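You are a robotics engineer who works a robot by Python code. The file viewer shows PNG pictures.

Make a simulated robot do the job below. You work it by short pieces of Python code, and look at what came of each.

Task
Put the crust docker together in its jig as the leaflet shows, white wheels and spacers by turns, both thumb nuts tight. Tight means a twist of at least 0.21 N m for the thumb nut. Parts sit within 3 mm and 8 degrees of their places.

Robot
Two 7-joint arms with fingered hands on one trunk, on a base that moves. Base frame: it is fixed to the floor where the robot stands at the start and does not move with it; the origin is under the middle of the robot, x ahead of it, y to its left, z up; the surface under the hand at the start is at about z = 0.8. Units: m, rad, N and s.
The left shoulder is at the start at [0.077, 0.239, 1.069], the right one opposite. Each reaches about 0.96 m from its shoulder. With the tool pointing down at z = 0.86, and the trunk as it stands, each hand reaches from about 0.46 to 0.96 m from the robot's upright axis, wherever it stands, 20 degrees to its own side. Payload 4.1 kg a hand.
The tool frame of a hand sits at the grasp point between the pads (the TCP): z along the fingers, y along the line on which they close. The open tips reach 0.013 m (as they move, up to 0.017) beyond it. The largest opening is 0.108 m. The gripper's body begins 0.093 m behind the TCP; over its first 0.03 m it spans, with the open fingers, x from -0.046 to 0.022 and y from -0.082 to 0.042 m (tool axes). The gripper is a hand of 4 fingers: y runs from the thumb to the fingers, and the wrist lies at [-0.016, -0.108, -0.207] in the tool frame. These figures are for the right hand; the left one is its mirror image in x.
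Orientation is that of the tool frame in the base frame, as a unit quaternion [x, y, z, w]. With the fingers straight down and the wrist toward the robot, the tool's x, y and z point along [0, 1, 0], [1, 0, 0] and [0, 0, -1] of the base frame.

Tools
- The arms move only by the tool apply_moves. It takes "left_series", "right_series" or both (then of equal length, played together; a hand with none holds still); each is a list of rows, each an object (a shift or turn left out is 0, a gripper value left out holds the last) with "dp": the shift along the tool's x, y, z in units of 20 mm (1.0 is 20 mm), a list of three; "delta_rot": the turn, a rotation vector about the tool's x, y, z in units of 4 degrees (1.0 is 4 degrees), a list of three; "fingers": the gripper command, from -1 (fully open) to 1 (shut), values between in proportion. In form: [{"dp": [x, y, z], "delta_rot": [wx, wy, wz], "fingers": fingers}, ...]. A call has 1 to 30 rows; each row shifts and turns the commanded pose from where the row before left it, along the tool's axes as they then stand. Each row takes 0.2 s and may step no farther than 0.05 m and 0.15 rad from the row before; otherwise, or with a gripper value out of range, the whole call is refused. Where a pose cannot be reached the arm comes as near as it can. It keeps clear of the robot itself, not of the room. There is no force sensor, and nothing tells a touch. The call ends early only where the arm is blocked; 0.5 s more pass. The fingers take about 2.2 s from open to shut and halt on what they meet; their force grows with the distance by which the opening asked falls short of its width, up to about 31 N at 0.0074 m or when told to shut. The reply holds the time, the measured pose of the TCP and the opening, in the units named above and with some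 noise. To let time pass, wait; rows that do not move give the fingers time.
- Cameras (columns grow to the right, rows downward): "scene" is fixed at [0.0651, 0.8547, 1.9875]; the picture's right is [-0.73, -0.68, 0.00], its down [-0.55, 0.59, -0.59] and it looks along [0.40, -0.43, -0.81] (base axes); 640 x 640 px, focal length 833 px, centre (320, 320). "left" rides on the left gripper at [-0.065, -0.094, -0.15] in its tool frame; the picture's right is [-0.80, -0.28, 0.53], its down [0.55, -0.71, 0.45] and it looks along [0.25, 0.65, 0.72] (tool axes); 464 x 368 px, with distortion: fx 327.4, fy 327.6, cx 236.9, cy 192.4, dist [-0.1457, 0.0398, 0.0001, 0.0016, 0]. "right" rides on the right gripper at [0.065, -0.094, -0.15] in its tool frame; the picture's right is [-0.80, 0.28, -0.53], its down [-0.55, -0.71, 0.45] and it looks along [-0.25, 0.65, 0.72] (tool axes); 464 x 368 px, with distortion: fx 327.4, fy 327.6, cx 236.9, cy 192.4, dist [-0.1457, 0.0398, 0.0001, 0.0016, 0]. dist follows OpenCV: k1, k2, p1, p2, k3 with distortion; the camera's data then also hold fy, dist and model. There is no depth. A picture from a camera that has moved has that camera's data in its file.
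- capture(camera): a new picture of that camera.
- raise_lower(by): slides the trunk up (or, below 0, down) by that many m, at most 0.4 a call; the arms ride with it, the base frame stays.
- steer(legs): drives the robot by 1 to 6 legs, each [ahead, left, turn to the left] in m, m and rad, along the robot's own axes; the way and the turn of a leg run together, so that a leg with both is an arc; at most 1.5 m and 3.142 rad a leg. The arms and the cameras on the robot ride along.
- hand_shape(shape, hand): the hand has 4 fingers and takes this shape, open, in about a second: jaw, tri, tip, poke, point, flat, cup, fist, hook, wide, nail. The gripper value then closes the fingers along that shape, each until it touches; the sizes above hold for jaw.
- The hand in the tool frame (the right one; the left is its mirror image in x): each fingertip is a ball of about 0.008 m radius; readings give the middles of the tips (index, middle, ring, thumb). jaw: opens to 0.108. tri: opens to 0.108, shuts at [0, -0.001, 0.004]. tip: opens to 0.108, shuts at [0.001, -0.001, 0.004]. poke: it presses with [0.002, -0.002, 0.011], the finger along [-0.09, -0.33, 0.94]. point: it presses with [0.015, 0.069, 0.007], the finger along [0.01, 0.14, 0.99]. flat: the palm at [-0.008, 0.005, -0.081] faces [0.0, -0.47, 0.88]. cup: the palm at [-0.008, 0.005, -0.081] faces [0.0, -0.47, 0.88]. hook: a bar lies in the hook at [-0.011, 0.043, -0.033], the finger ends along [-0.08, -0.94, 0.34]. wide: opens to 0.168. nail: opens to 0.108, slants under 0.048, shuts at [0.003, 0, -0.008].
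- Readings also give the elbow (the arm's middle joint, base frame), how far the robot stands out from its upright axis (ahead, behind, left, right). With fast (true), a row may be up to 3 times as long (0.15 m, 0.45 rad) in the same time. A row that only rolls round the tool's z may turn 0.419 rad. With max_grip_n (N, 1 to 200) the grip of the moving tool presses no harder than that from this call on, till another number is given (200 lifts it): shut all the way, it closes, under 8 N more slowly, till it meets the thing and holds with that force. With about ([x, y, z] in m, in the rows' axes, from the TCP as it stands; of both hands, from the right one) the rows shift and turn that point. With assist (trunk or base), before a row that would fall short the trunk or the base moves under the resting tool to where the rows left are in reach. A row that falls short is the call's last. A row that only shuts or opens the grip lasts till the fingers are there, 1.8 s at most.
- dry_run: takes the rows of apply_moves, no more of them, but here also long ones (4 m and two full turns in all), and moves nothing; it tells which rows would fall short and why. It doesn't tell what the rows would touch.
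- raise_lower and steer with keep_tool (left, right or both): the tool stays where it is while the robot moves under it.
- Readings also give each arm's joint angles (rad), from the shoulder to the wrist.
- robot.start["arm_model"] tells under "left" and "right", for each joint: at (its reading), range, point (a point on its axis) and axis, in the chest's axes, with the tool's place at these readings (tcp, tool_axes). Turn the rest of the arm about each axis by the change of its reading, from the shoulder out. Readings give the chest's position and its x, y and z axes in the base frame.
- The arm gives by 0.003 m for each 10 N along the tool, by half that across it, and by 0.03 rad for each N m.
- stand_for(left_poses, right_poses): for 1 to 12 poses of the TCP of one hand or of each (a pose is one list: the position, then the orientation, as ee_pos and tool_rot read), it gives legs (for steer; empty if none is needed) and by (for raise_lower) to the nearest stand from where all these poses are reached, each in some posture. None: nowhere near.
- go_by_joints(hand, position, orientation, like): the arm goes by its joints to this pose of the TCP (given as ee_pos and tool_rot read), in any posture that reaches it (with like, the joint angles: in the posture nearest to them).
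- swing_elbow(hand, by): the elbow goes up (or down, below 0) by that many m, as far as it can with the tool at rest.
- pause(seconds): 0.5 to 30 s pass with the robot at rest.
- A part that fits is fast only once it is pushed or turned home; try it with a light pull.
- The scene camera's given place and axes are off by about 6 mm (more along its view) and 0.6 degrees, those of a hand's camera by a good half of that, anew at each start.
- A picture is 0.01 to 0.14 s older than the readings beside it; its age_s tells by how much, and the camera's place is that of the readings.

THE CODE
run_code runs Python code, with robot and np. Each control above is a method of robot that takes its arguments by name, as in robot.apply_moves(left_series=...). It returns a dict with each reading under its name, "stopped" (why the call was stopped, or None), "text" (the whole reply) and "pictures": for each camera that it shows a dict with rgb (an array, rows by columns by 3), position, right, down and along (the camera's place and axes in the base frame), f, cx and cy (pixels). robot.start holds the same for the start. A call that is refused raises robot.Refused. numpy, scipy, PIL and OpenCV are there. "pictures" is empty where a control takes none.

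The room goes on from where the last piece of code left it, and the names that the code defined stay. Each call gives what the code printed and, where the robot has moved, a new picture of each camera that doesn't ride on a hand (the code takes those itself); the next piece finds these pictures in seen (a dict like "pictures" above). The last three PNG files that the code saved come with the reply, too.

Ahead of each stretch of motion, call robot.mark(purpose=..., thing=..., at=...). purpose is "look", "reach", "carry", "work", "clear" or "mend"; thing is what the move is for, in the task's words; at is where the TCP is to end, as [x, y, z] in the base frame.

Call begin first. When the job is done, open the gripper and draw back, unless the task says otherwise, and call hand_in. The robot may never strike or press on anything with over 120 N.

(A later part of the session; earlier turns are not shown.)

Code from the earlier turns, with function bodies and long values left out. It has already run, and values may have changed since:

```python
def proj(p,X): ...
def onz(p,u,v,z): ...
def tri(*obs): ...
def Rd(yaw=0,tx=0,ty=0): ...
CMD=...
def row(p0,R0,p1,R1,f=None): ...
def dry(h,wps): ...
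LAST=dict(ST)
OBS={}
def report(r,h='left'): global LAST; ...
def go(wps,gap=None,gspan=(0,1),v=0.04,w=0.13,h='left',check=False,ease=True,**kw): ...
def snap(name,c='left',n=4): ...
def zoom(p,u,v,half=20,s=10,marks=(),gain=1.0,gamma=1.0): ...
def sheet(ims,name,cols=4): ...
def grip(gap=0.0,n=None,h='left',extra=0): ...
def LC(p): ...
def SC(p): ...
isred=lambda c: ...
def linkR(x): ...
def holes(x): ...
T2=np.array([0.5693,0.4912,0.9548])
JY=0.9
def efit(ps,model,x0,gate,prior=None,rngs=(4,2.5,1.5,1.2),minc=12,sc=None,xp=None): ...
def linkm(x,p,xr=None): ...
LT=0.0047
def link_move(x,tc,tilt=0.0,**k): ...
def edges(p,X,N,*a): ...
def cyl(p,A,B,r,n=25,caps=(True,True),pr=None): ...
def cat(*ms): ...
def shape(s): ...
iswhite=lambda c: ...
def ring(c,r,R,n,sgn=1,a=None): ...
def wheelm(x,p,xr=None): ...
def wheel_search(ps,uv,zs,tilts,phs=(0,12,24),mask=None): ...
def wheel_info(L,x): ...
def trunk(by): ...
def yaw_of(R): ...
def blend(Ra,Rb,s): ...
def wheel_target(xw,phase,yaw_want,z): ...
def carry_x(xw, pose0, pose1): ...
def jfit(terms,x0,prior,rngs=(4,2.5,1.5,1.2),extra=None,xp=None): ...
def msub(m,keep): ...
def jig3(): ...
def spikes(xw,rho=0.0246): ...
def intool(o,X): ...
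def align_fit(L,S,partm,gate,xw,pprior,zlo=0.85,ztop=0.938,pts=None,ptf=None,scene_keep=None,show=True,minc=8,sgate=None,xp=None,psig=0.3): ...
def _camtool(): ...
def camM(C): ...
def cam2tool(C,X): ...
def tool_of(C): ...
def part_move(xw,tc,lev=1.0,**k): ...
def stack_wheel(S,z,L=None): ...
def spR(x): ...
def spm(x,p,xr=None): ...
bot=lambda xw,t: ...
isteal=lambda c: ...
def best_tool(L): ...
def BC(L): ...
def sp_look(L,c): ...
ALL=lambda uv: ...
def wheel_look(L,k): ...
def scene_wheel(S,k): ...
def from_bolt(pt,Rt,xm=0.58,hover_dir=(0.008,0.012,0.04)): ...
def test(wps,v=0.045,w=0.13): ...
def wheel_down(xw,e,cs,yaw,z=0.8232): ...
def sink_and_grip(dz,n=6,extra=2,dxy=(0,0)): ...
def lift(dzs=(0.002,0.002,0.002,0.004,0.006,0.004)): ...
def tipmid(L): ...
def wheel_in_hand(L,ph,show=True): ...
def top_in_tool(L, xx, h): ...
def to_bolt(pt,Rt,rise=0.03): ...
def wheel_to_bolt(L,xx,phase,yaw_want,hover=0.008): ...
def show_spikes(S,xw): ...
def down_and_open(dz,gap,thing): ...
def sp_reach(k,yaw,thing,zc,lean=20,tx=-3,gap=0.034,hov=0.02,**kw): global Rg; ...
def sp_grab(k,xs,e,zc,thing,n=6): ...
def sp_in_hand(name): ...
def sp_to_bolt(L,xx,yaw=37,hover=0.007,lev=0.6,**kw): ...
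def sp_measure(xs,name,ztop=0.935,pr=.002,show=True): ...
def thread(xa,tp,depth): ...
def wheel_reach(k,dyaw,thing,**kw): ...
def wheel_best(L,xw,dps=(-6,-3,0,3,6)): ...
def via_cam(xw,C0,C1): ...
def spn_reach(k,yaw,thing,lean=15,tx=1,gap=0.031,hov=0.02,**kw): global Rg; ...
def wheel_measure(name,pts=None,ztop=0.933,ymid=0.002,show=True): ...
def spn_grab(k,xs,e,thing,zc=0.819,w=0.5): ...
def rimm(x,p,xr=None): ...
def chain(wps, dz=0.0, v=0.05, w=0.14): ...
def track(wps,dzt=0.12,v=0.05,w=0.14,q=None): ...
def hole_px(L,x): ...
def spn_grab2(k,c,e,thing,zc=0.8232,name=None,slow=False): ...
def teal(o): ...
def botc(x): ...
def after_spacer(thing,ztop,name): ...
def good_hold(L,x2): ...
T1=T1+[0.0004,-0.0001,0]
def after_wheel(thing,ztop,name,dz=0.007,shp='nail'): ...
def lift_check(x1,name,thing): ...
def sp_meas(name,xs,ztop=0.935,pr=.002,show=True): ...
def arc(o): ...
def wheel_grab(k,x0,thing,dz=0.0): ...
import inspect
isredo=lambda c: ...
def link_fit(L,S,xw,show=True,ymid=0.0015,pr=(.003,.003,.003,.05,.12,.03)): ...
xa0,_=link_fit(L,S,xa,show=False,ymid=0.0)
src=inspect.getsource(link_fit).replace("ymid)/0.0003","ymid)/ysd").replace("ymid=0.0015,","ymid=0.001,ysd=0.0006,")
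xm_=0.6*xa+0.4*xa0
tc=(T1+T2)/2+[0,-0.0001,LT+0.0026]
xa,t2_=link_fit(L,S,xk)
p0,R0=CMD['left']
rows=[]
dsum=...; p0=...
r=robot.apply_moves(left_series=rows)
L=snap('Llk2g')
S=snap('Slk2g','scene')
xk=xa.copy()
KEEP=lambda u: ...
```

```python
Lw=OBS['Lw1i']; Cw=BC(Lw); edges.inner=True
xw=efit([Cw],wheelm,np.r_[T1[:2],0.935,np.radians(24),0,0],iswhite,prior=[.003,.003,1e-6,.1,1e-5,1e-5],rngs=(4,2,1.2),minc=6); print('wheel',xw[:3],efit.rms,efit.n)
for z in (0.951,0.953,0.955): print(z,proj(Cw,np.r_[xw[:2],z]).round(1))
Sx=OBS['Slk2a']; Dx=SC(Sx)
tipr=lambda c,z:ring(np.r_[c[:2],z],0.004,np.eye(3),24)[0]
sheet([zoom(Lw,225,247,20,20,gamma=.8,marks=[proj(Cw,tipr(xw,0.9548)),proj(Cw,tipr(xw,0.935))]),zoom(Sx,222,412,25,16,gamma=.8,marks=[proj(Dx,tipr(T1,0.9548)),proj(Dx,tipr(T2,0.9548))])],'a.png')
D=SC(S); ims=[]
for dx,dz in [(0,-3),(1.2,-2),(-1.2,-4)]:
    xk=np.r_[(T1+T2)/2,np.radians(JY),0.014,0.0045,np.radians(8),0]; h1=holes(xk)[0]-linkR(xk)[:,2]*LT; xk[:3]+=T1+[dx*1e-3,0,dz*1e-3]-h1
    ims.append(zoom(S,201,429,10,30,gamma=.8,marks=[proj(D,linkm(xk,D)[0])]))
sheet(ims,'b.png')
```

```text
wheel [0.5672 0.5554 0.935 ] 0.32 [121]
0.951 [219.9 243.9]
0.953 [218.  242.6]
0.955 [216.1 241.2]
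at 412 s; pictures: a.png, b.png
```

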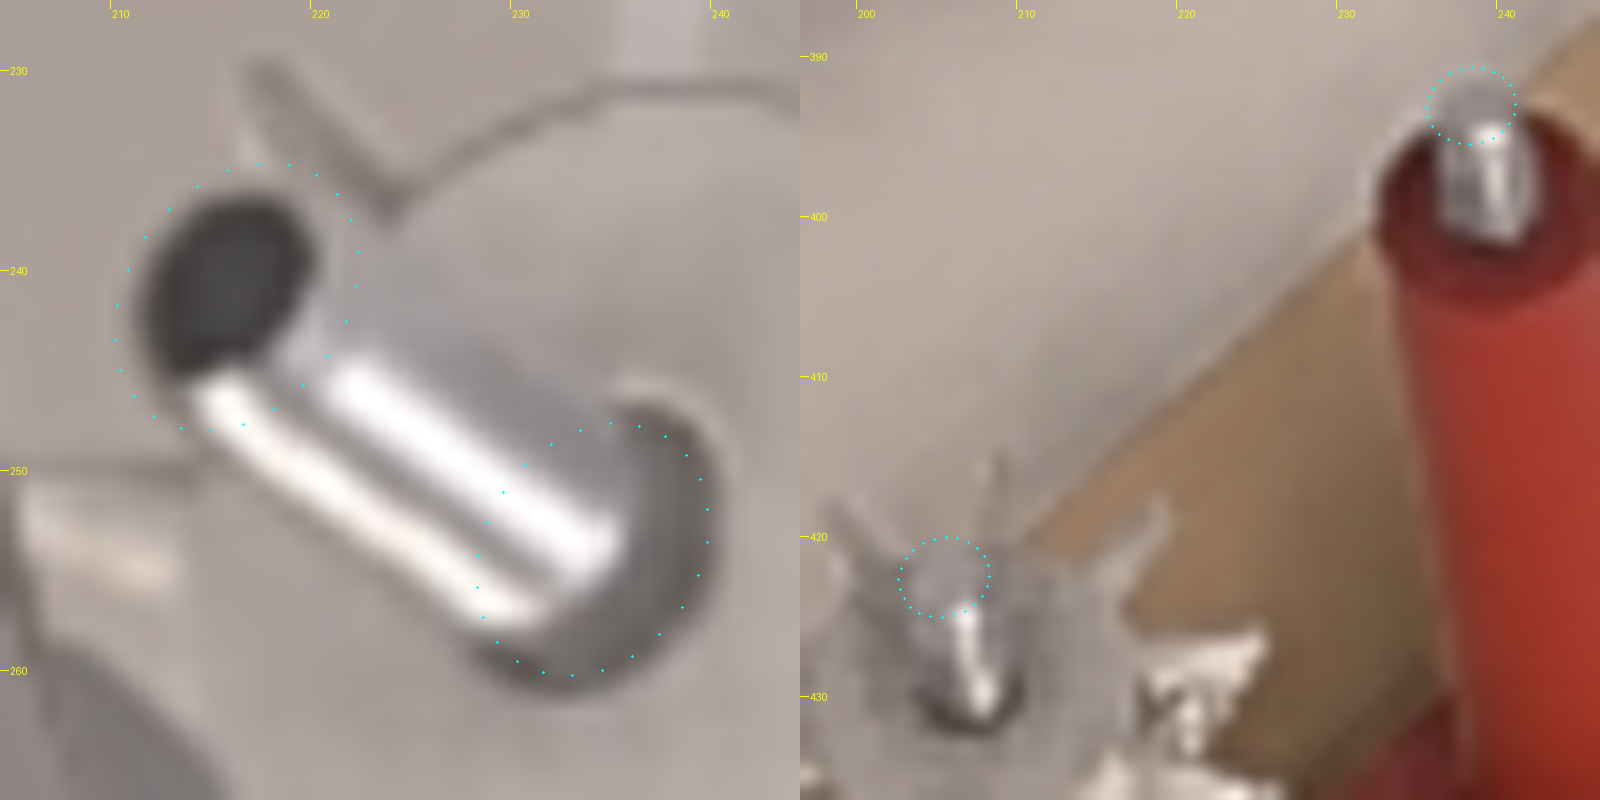

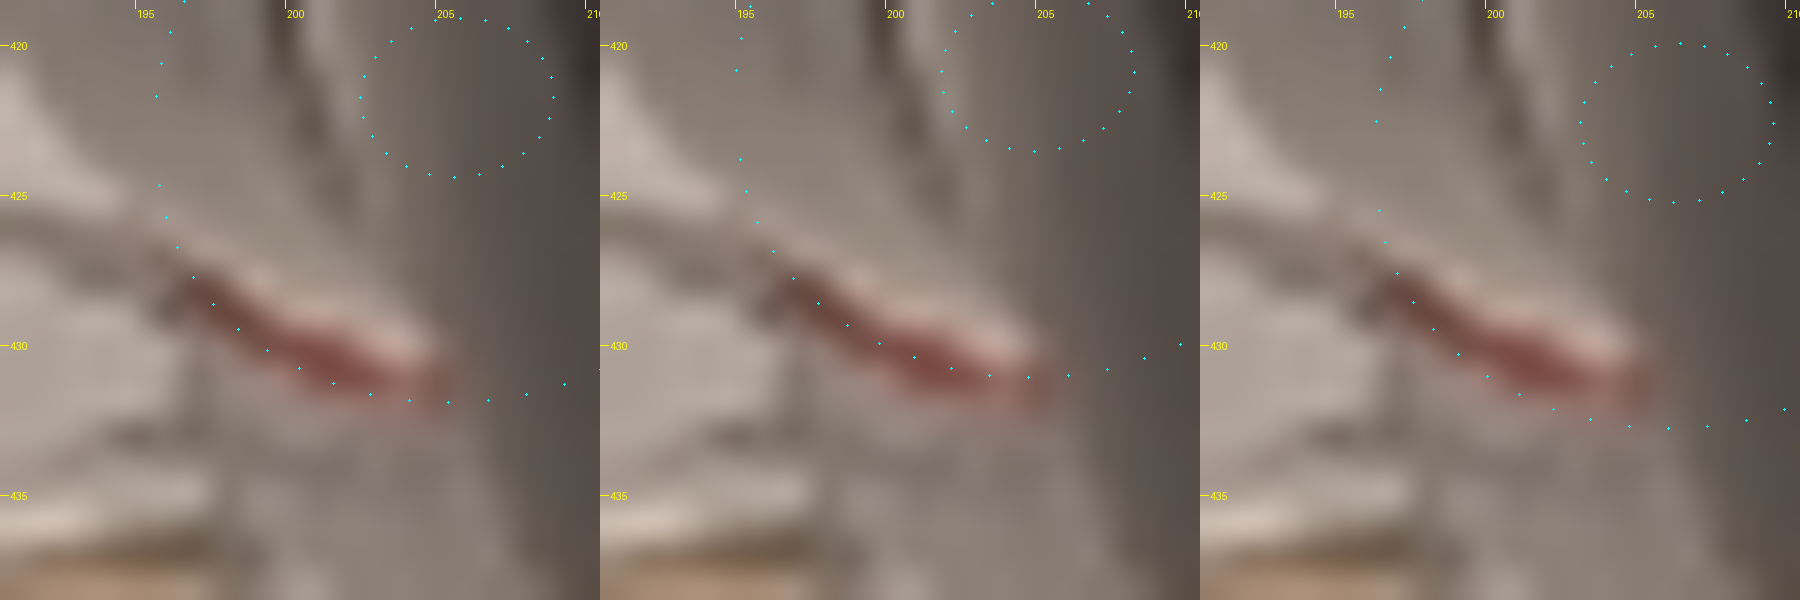

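```python
robot.mark(purpose='clear',thing='top link',at=list(CMD['left'][0]+[0,0,0.035]))
grip(0.042,extra=2)
L=snap('Llk2h'); S=snap('Slk2h','scene')
xk=np.r_[(T1+T2)[:2]/2,0.9402,np.radians(JY),0.014,0.0045,0,0]; C=BC(L)
sheet([zoom(L,270,250,70,6,gamma=.8,marks=[proj(C,linkm(xk,C)[0])]),zoom(S,210,425,30,14,gamma=.8,marks=[proj(SC(S),linkm(xk,SC(S))[0])])],'a.png')
```

```text
t 413.5 left pos [0.5699 0.5251 0.9516] err mm [ 2.2 -0.4  1.1] rot err deg [ 0.03 -0.1   0.04] gap 0.0415 stopped None
  tips [[-0.001, 0.0285, -0.0067], [0.0095, -0.0032, -0.0511], [0.0268, -0.0083, -0.061], [0.001, -0.0293, -0.008]]
at 414 s; pictures: scene, a.png
```

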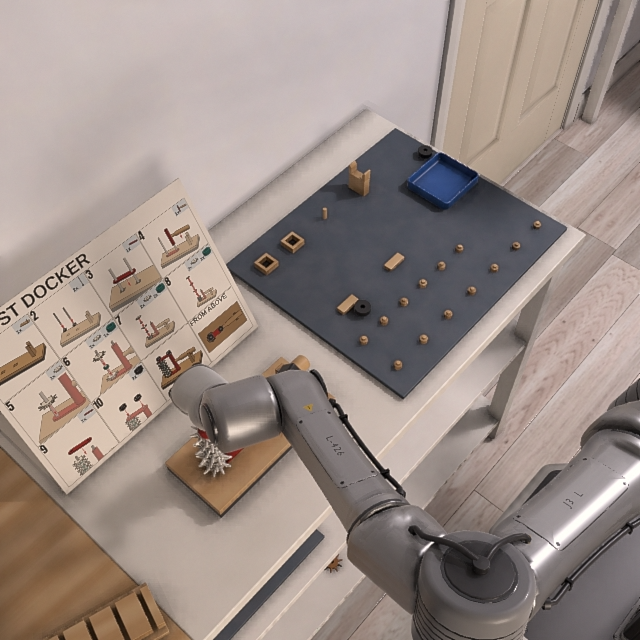

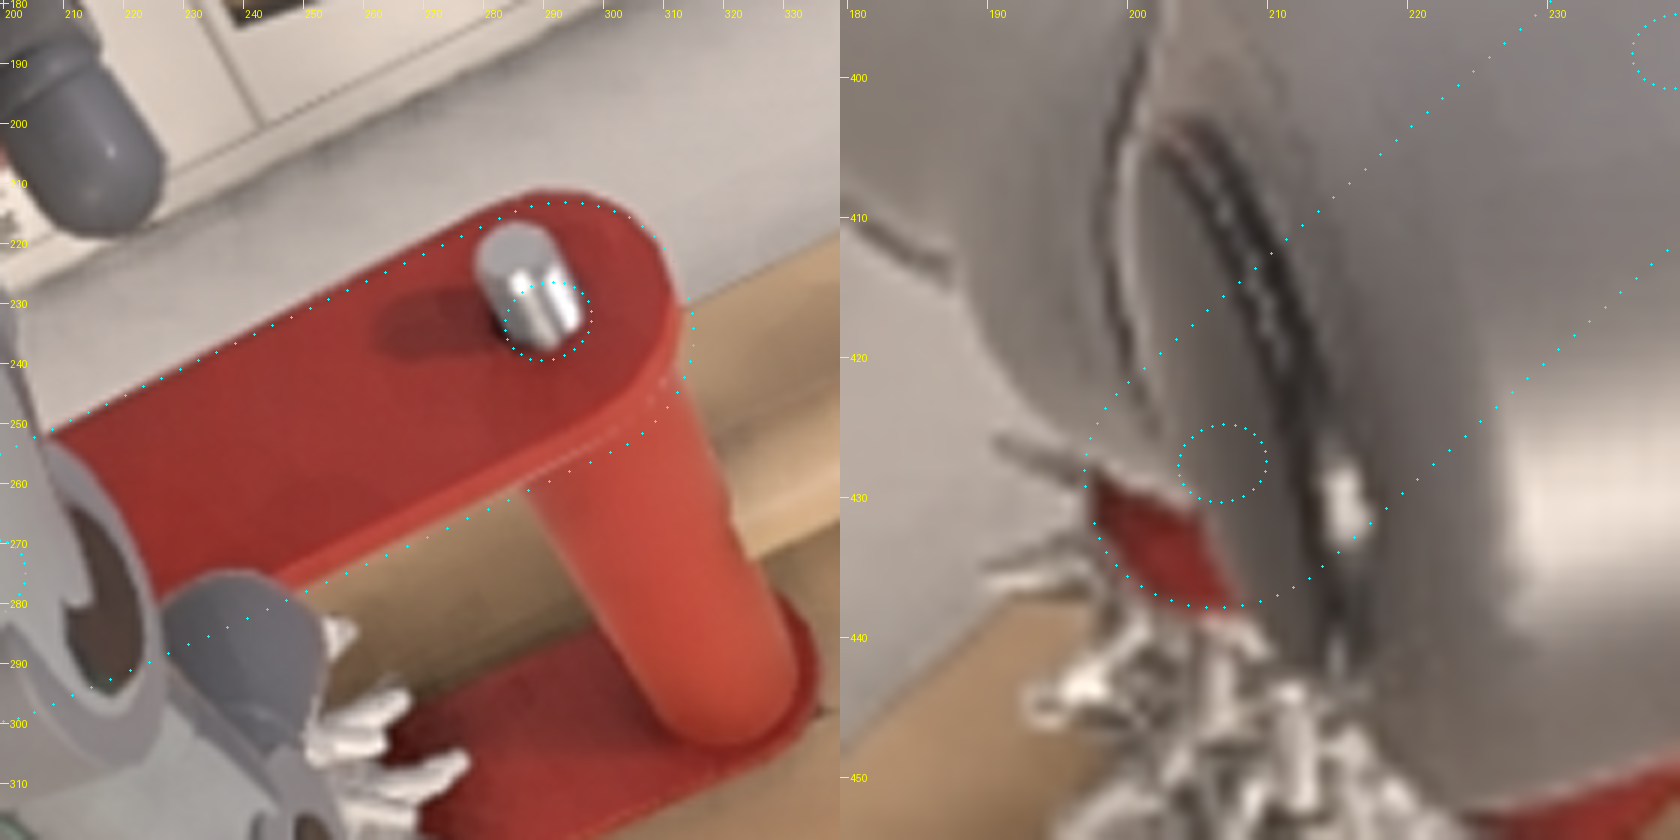

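```python
nz=np.array([0.6006,0.1765,0.8265]); cand=[]
for k,o in OBS.items():
    if o.get('cam')=='left':
        C=LC(o); v=nz-C['position']; d=v@C['along']
        if 0.08<d<0.5 and np.linalg.norm(np.cross(v,C['along']))/d<0.85:
            u=proj(C,nz)
            if 15<u[0]<450 and 15<u[1]<353: print(k,u.round(0),round(np.linalg.norm(v),3),'elev',round(np.degrees(np.arcsin(-v[2]/np.linalg.norm(v)))),end=' | '); cand.append((k,u,np.linalg.norm(v)))
print()
fz=np.array([0.7675,-0.207,0.8265]); cf=[]
for k,o in OBS.items():
    if o.get('cam')=='left':
        C=LC(o); v=fz-C['position']; d=v@C['along']
        if 0.08<d<0.5 and np.linalg.norm(np.cross(v,C['along']))/d<0.9:
            u=proj(C,fz)
            if 15<u[0]<450 and 15<u[1]<353: print(k,u.round(0),round(np.linalg.norm(v),3),'elev',round(np.degrees(np.arcsin(-v[2]/np.linalg.norm(v)))),end=' | '); cf.append((k,u,np.linalg.norm(v)))
cand.sort(key=lambda a:a[2]); cf.sort(key=lambda a:a[2])
sheet([zoom(OBS[k],*u,30,7,gamma=.55) for k,u,d in cand[:16]],'a.png'); print([c[0] for c in cand[:16]])
sheet([zoom(OBS[k],*u,30,7,gamma=.55) for k,u,d in cf[:16]],'b.png'); print([c[0] for c in cf[:16]])
```

```text
L1 [430. 267.] 0.423 elev 74 | L21 [222. 341.] 0.292 elev 55 | L43 [145. 245.] 0.308 elev 37 | L44 [107. 221.] 0.282 elev 30 | L45 [107. 223.] 0.283 elev 30 | L46 [133. 234.] 0.298 elev 35 | L47 [133. 234.] 0.298 elev 35 | L48 [255. 161.] 0.323 elev 33 | L49 [236. 145.] 0.303 elev 30 | L50 [236. 146.] 0.302 elev 30 | L51 [240. 153.] 0.308 elev 31 | L52 [238. 161.] 0.301 elev 33 | L53 [252. 177.] 0.32 elev 35 | L54 [197. 255.] 0.342 elev 18 | L55 [179. 245.] 0.322 elev 14 | L56 [181. 244.] 0.32 elev 14 | Lc0 [181. 244.] 0.32 elev 14 | Lc1 [194. 245.] 0.327 elev 17 | Ls1 [200. 257.] 0.274 elev 31 | Ls2 [176. 250.]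 0.263 elev 26 | Ls3 [190. 254.] 0.269 elev 29 | Lw6a [164. 190.] 0.296 elev 35 | Lw6b [150. 176.] 0.285 elev 32 | Lw6c [151. 177.] 0.285 elev 32 | Lw6d [166. 186.] 0.295 elev 35 | Lsp4a [185. 197.] 0.314 elev 25 | Lsp4b [185. 193.] 0.309 elev 25 | Lw5a [142. 186.] 0.32 elev 31 | Lw5b [128. 174.] 0.314 elev 28 | Lw5d [145. 185.] 0.323 elev 32 | Lw4a [ 75. 258.] 0.358 elev 27 | Lw4b [ 62. 252.] 0.351 elev 25 | Lw4d [ 79. 258.] 0.359 elev 28 | Lsp3a [186. 168.] 0.297 elev 28 | Lsp3ng [166. 159.] 0.286 elev 25 | Lsp3nm [167. 158.] 0.287 elev 25 | Lsp3o [174. 161.] 0.289 elev 26 | Lsp3p [197. 173.] 0.301 elev 30 | 
Lw3a [207.  31.] 0.448 elev 22 | Lw3b [199.  19.] 0.443 elev 20 | Lw3d [208.  32.] 0.448 elev 22 | Lw2a [132. 109.] 0.442 elev 22 | Lw2b [120. 101.] 0.439 elev 20 | Lw2d [131. 111.] 0.445 elev 22 | Lw1a [152.  92.] 0.427 elev 22 | Lw1b [143.  83.] 0.421 elev 21 | Lw1d [155.  92.] 0.43 elev 23 | ['Ls2', 'Ls3', 'Ls1', 'L44', 'L45', 'Lw6c', 'Lw6b', 'Lsp3ng', 'Lsp3nm', 'Lsp3o', 'L21', 'Lw6d', 'Lw6a', 'Lsp3a', 'L46', 'L47']
['Lw1b', 'Lw1a', 'Lw1d', 'Lw2b', 'Lw2a', 'Lw3b', 'Lw2d', 'Lw3a', 'Lw3d']
at 414 s; pictures: a.png, b.png
```

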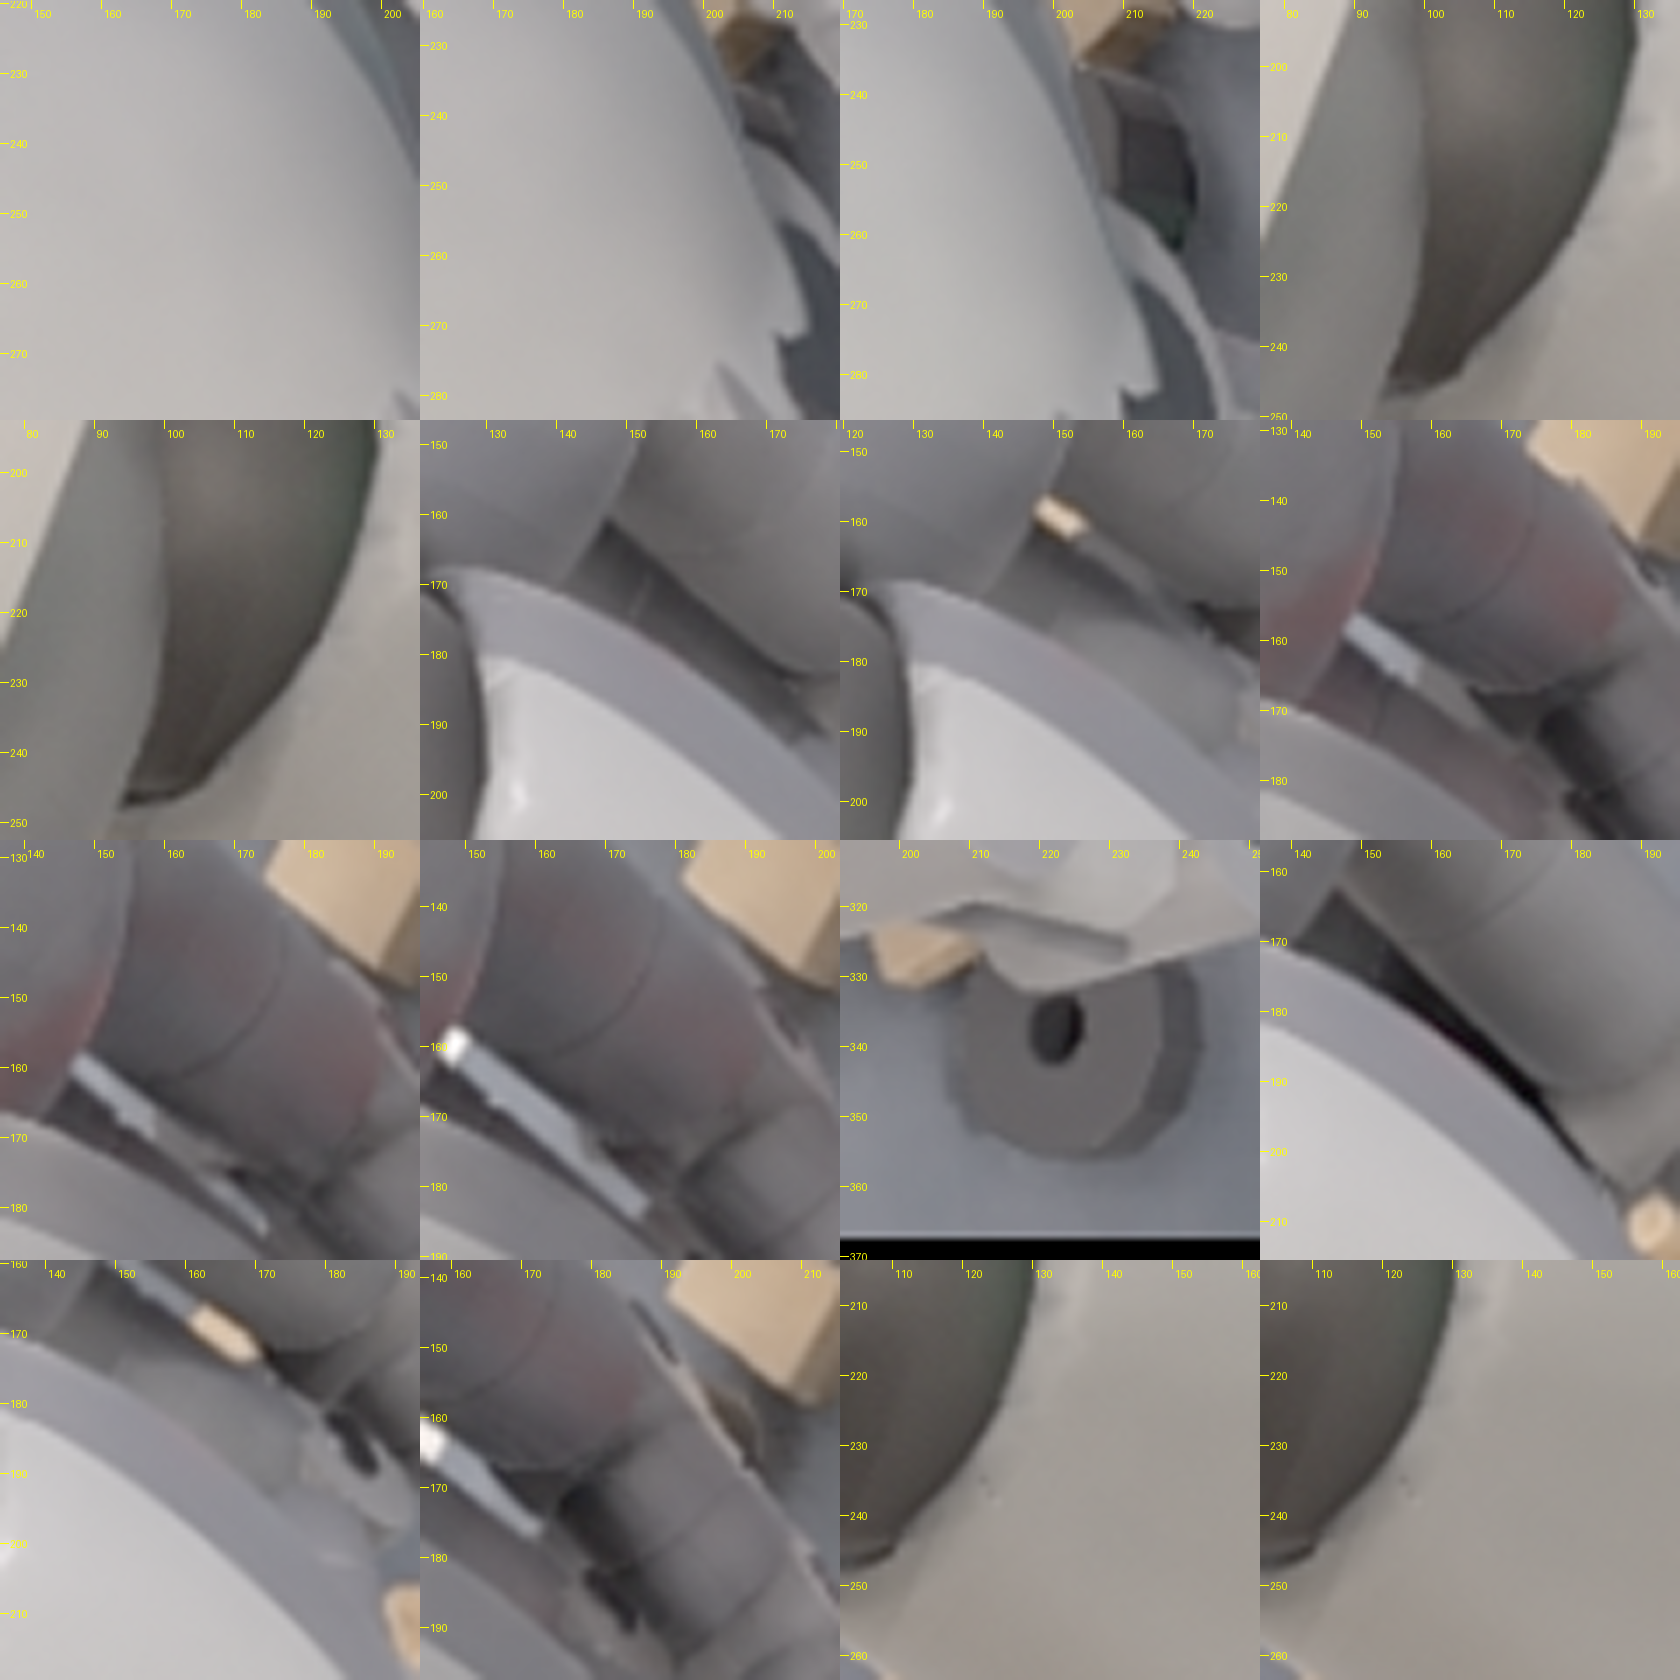

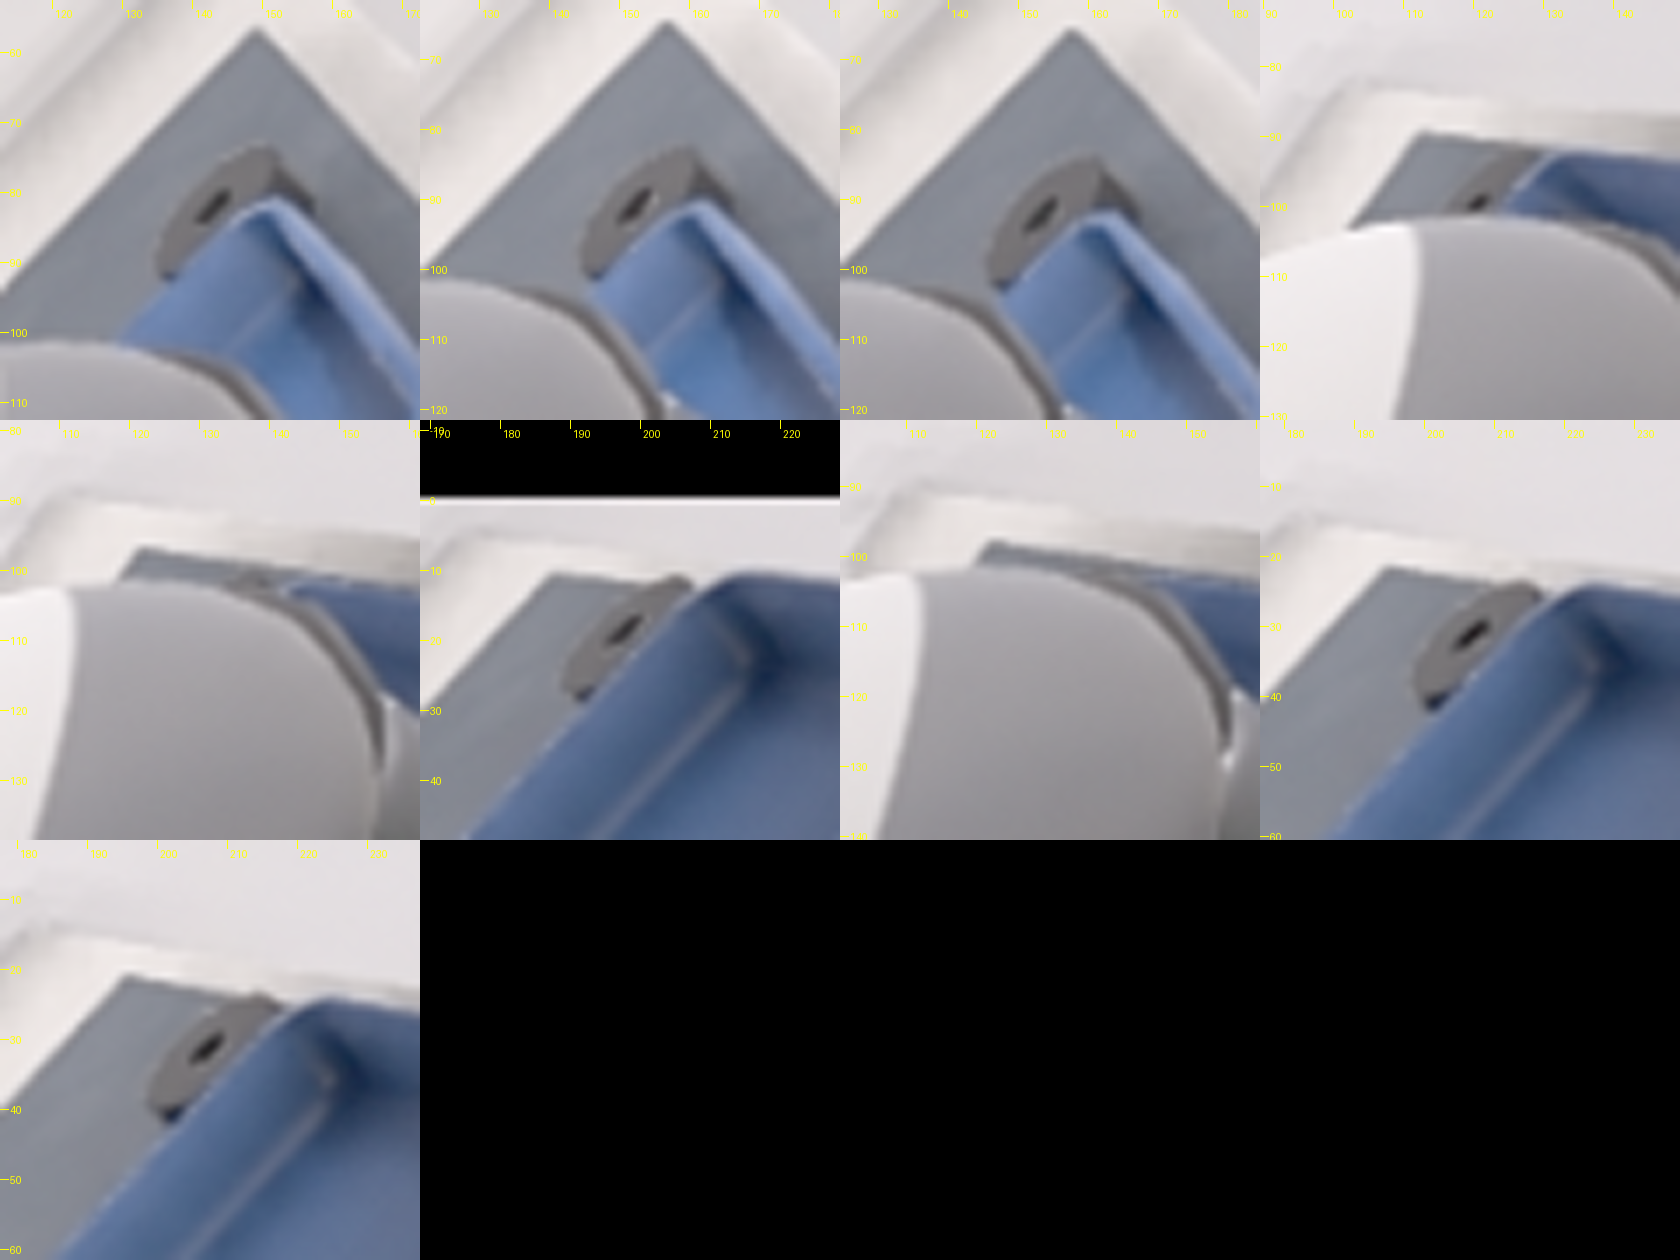

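```python
cd=dict((k,u) for k,u,d in cand)
sheet([zoom(OBS[k],*cd[k],26,10,gamma=.55) for k in ['L48','L49','L53','L54','Lc1','L1']],'a.png',cols=3)
Sa=OBS['Sall6']; Da=SC(Sa)
print('far nut',tri((Da,424.9,149.3),(BC(OBS['Lw1a']),149.3,90.8),(BC(OBS['Lw3a']),206.7,29.2),(BC(OBS['Lw1b']),143,82)))
print('tray corner',tri((Da,439.5,152.5),(BC(OBS['Lw1a']),158.5,90.5),(BC(OBS['Lw3a']),224,22.3)))
sheet([zoom(Sa,437,178,45,12,gamma=.7)],'b.png')
```

```text
far nut (array([ 0.7658, -0.2058,  0.829 ]), [0.0009, 0.0028, 0.0019, 0.002])
tray corner (array([ 0.7358, -0.2163,  0.8334]), [0.0025, 0.0028, 0.0041])
at 414 s; pictures: a.png, b.png
```

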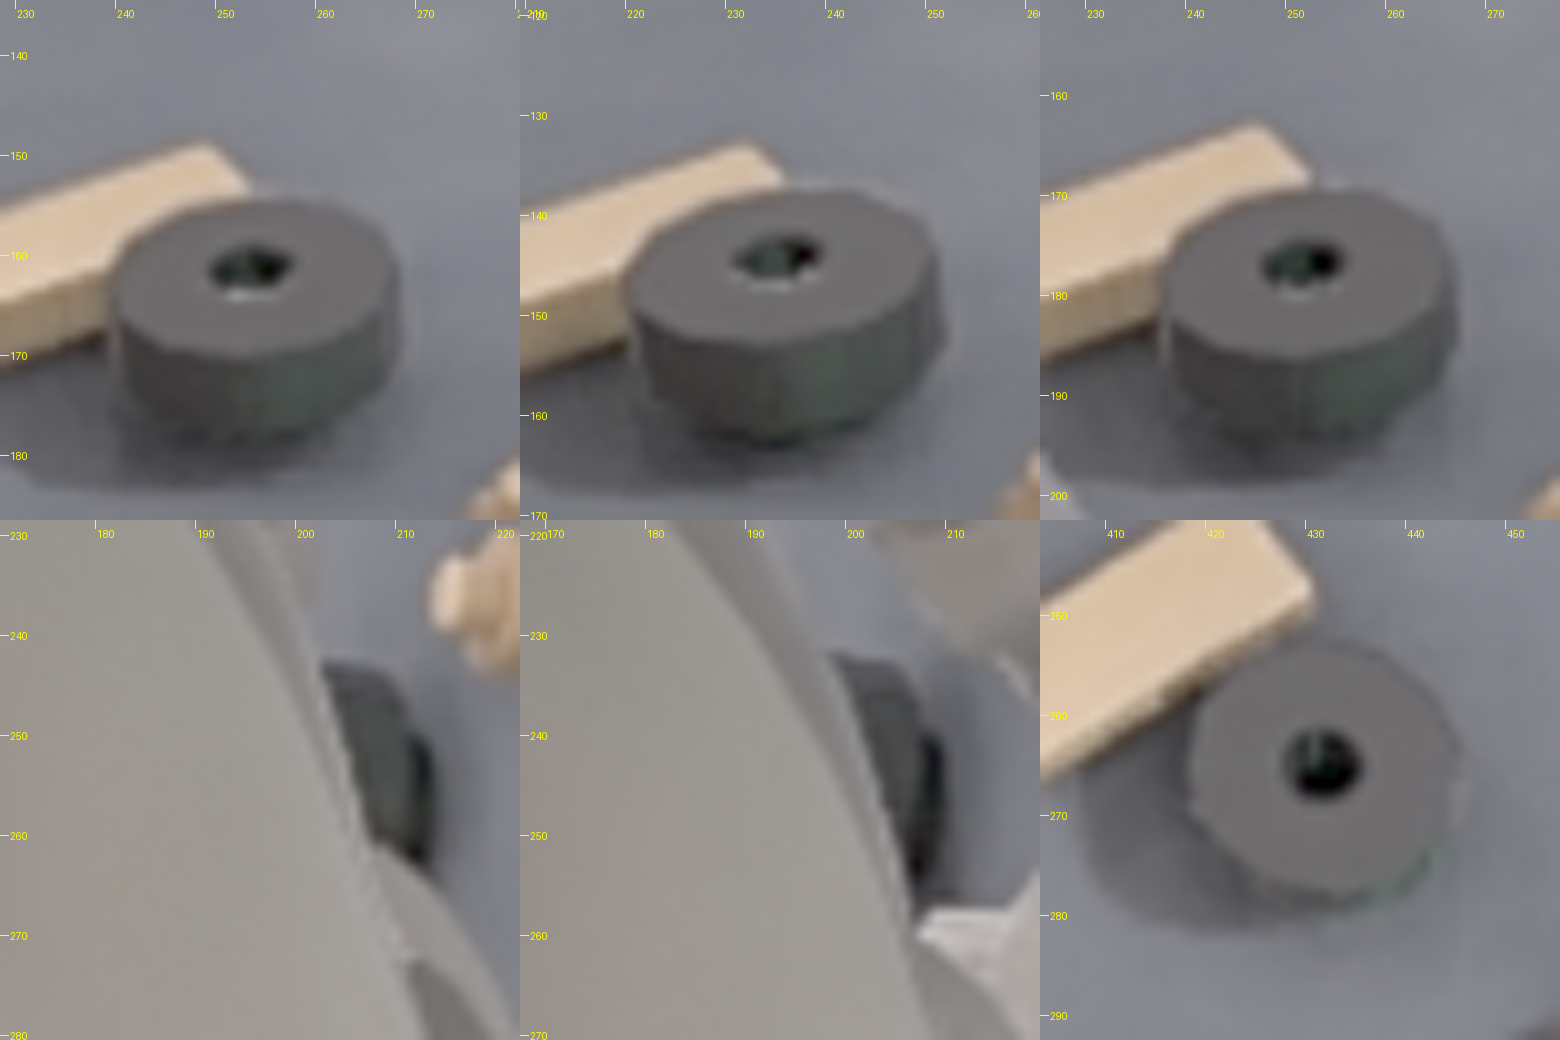

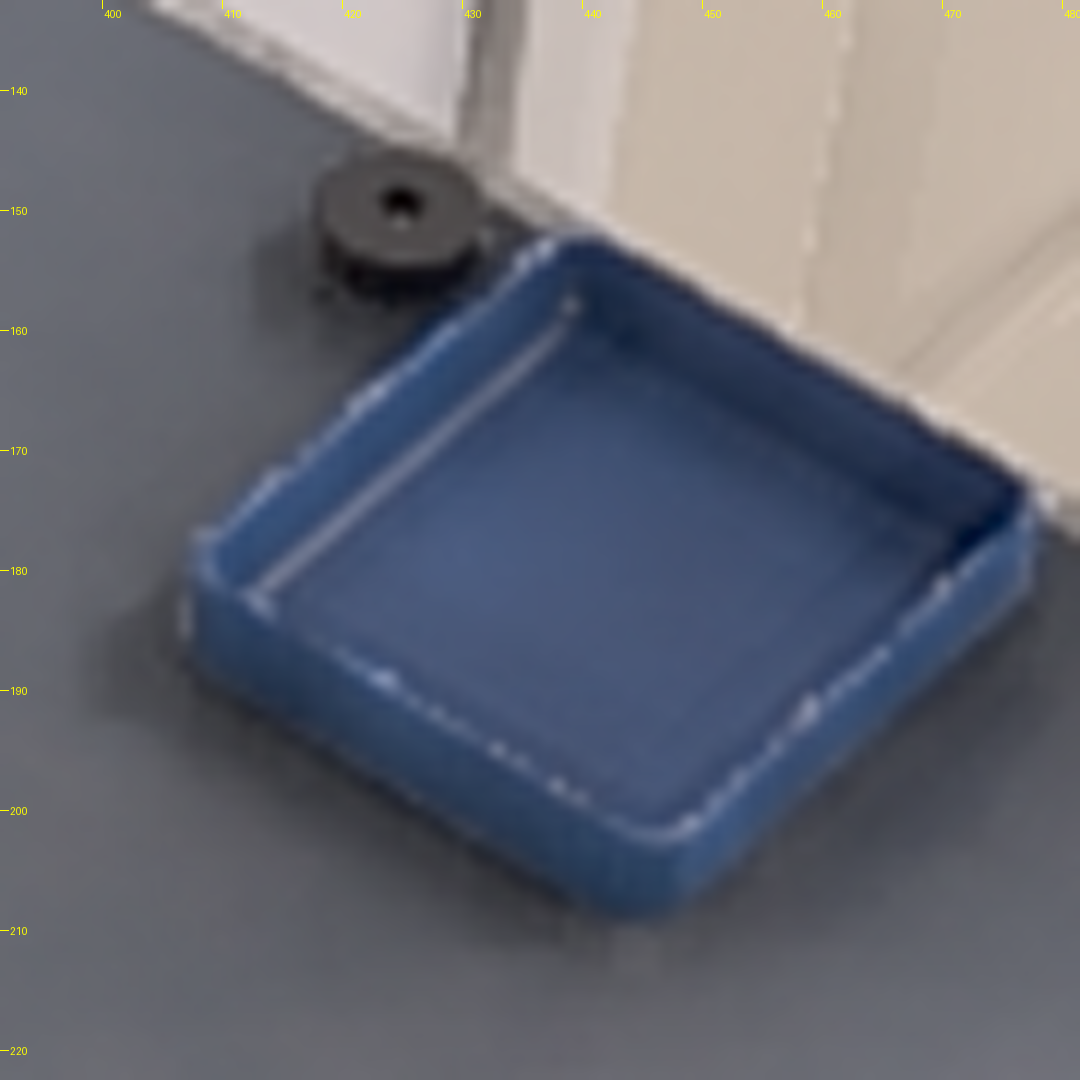

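```python
isdark=lambda c:(c.max(-1)<95)&(c[...,2]<c[...,0]+10)
NG={'r':0.0142,'h':0.0100,'ri':0.004}
def nutm(x,p,xr=None):
    g=NG if len(x)==5 else dict(zip(NG,x[5:])); R=spR(x); c=np.array(x[:3])
    return cat(cyl(p,c-R[:,2]*g['h'],c,g['r'],n=5),ring(c,g['ri'],R,20,-1))
edges.inner=True
for ks in (['L48'],['L49'],['L53'],['L1'],['L21'],['L48','L49','L53','L1','L21']):
    ps=[BC(OBS[k]) for k in ks]; multi=len(ks)>1
    x=efit(ps+([Da] if multi else []),nutm,np.r_[0.6006,0.1765,0.8265,0,0,0.0142,0.01,0.004],isdark,prior=[.005,.005,.003 if multi else 1e-6,1e-5,1e-5,.002,.004,.001],rngs=(4,2.5,1.5,1.2),minc=4); print(ks,x.round(4),efit.rms,efit.n)
print('block',[onz(Da,u,v,0.8205).round(4) for u,v in [(351.3,293.5),(358.3,298.8),(343.3,311.8),(336.2,307)]])
def sweep(c,y0,y1,dz=0.0,z=0.96):
    ys=np.arange(y0,y1+np.sign(y1-y0)*1,np.sign(y1-y0)*10); p0,R0=CMD['left']
    wps=[(p0+[0,0,0.03+dz],R0),(np.r_[c[:2],z+dz],Rd(y0))]+[(np.r_[c[:2],z+dz],Rd(y)) for y in ys[1:]]
    t=dry('left',wps)['text']; return t
for c,nm in((T1,'T1'),(T2,'T2')):
    for y1 in(180,-180):
        print(nm,y1,sweep(c,0,y1)[:330].replace('\n',' | '))
```

```text
['L48'] [0.601  0.1778 0.8265 0.     0.     0.0142 0.0096 0.004 ] 0.17 [66]
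['L49'] [0.6    0.1779 0.8265 0.     0.     0.0141 0.0096 0.0039] 0.22 [69]
['L53'] [0.6008 0.1775 0.8265 0.     0.     0.0143 0.0097 0.004 ] 0.22 [67]
['L1'] [ 0.603   0.1746  0.8265  0.     -0.      0.0145  0.0112  0.0042] 0.2 [68]
['L21'] [ 0.6022  0.1746  0.8265 -0.     -0.      0.0147  0.0095  0.0042] 0.16 [52]
['L48', 'L49', 'L53', 'L1', 'L21'] [0.6026 0.1766 0.825  0.     0.     0.0143 0.01   0.0038] 0.36 [67, 69, 66, 49, 49, 64]
block [array([0.6358, 0.1653, 0.8205]), array([0.6189, 0.1657, 0.8205]), array([0.6194, 0.2049, 0.8205]), array([0.6355, 0.2056, 0.8205])]
T1 180 left hand would fall short: row 20 (row 20: joint 3, 7 at its end (1 is at the shoulder); short by 0.002 m and 0.105 rad; another posture of the arm reaches the last pose; with assist the robot looks for a place from which the rows are in reach) | left fingertips at the last pose, as now bent (base frame): [[0.54, 0.557, 0.967], [
T1 -180 every row is in reach | left fingertips at the last pose, as now bent (base frame): [[0.54, 0.557, 0.967], [0.573, 0.547, 1.011], [0.577, 0.529, 1.02], [0.599, 0.555, 0.968]]
T2 180 left hand would fall short: row 19, 20 (row 19: joint 3, 7 at its end (1 is at the shoulder); short by 0.002 m and 0.175 rad; another posture of the arm reaches the last pose; with assist the robot looks for a place from which the rows are in reach) | left fingertips at the last pose, as now bent (base frame): [[0.541, 0.492, 0.96
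T2 -180 every row is in reach | left fingertips at the last pose, as now bent (base frame): [[0.541, 0.492, 0.967], [0.574, 0.482, 1.011], [0.577, 0.464, 1.02], [0.6, 0.49, 0.968]]
at 414 s; pictures: scene
```

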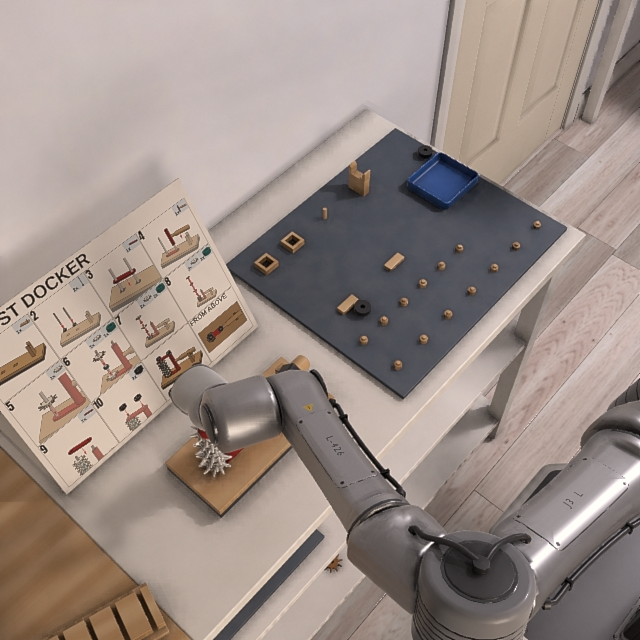

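```python
NG={'r':0.0142,'h':0.0098,'ri':0.004}; NH=0.014
N2=np.array([0.6015,0.177,0.8258])
p0,R0=CMD['left']
for yw in (100,105,110,115,-85):
    Rg=Rd(yw,0,0)
    way=[(np.r_[p0[:2],0.985],R0),(np.array([0.585,0.44,0.995]),blend(R0,Rg,0.25)),(np.array([0.605,0.27,0.925]),blend(R0,Rg,0.8)),(np.r_[N2[:2],0.862],Rg)]
    Rt=Rd(50); back=[(np.r_[N2[:2],0.825],Rg),(np.r_[N2[:2],0.87],Rg),(np.array([0.59,0.31,0.95]),blend(Rg,Rt,0.5)),(T1+[0.002,-0.085,0.045],blend(Rg,Rt,0.9)),(T1+[0,0,0.02],Rt)]
    Q=track(way+back[:1],dzt=0.03); print(yw,test(way),chain(way+back),Q[-1].round(2))
print(sweep(T1,0,130))
```

```text
100 (16, 'every row is in reach') every row is in reach [ 2.05  0.46 -2.33  1.79  2.01 -1.23  3.  ]
105 (16, 'every row is in reach') every row is in reach [ 2.07  0.42 -2.37  1.74  2.12 -1.22  3.  ]
110 (17, 'every row is in reach') every row is in reach [ 2.08  0.39 -2.4   1.69  2.22 -1.21  3.  ]
115 (18, 'every row is in reach') every row is in reach [ 2.08  0.36 -2.43  1.64  2.31 -1.22  3.  ]
-85 (14, 'every row is in reach') every row is in reach [ 1.54  1.13 -1.7   1.86  2.16 -0.64 -0.8 ]
every row is in reach
left fingertips at the last pose, as now bent (base frame): [[0.551, 0.579, 0.967], [0.564, 0.548, 1.011], [0.553, 0.533, 1.02], [0.588, 0.533, 0.968]]
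at 414 s; pictures: scene
```

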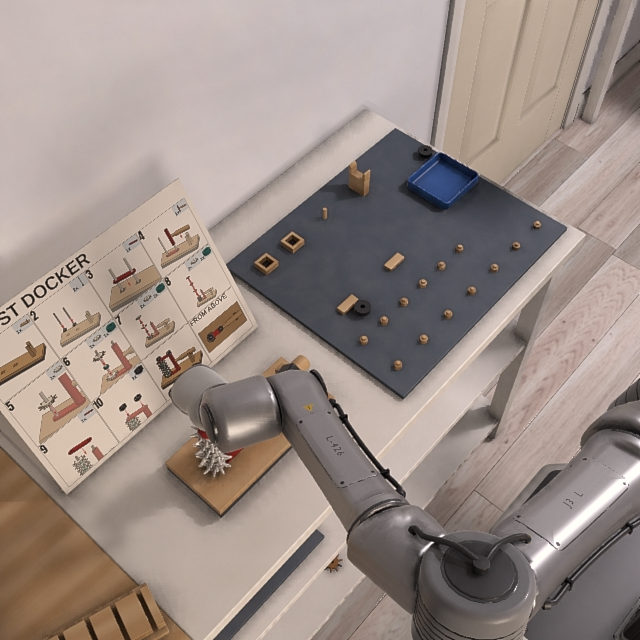

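```python
robot.mark(purpose='reach',thing='thumb nut 1',at=[0.6015,0.177,0.825])
Rg=Rd(-92,0,0); p0,R0=CMD['left']
way=[(np.r_[p0[:2],0.985],R0),(np.array([0.585,0.44,0.995]),blend(R0,Rg,0.25)),(np.array([0.605,0.27,0.925]),blend(R0,Rg,0.8)),(np.r_[N2[:2],0.858],Rg)]
go(way,v=0.045,w=0.13,check=True,max_grip_n=30); print(LAST['left_joint angles'])
shape('tri'); print(LAST['left_fingertips'])
L=snap('Ln1a'); S=snap('Sn1a','scene',n=6); C=BC(L); edges.inner=True
xn=efit([C],nutm,np.r_[N2,0,0],isdark,prior=[.005,.005,1e-6,1e-5,1e-5],rngs=(5,3,2,1.2),minc=4); e=L['cmd'][0]-best_tool(L)[0]; print('nut',xn[:3],efit.rms,efit.n,'cmd-best',(e*1e3).round(1))
edges.inner=False
xk=efit([SC(S)],linkm,np.r_[(T1+T2)[:2]/2,0.9402,np.radians(JY),0.014,0.0045,0,0],isred,prior=[.0005,.0005,.003,.01,1e-6,1e-6,.05,1e-4]); print('link',xk[:3],np.degrees(xk[[3,6,7]]),efit.rms,efit.n)
sheet([zoom(L,255,255,70,6,gamma=.6,marks=[proj(C,nutm(xn,C)[0])]),zoom(S,225,415,35,12,gamma=.8,marks=[proj(SC(S),linkm(xk,SC(S))[0])])],'a.png')
```

```text
t 417.4 left pos [0.6023 0.1755 0.8585] err mm [ 0.8 -1.5  0.5] rot err deg [ 0.23 -0.23  0.17] gap 0.0415 stopped None
[1.607, 1.129, -1.689, 1.824, 2.288, -0.763, -0.96]
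t 418.3 left pos [0.6022 0.1757 0.8586] err mm [ 0.7 -1.3  0.6] rot err deg [ 0.23 -0.23  0.17] gap 0.1023 stopped None
[[-0.0091, 0.059, 0.0049], [0.0088, 0.0555, 0.0051], [0.0268, -0.0083, -0.061], [0.0068, -0.0589, 0.0019]]
nut [0.6001 0.1762 0.8258] 0.33 [66] cmd-best [-0.3  0.7 -0.5]
link [0.569  0.5237 0.9402] [ 0.9801 -2.0471  0.    ] 0.23 [125]
at 418 s; pictures: scene, a.png
```

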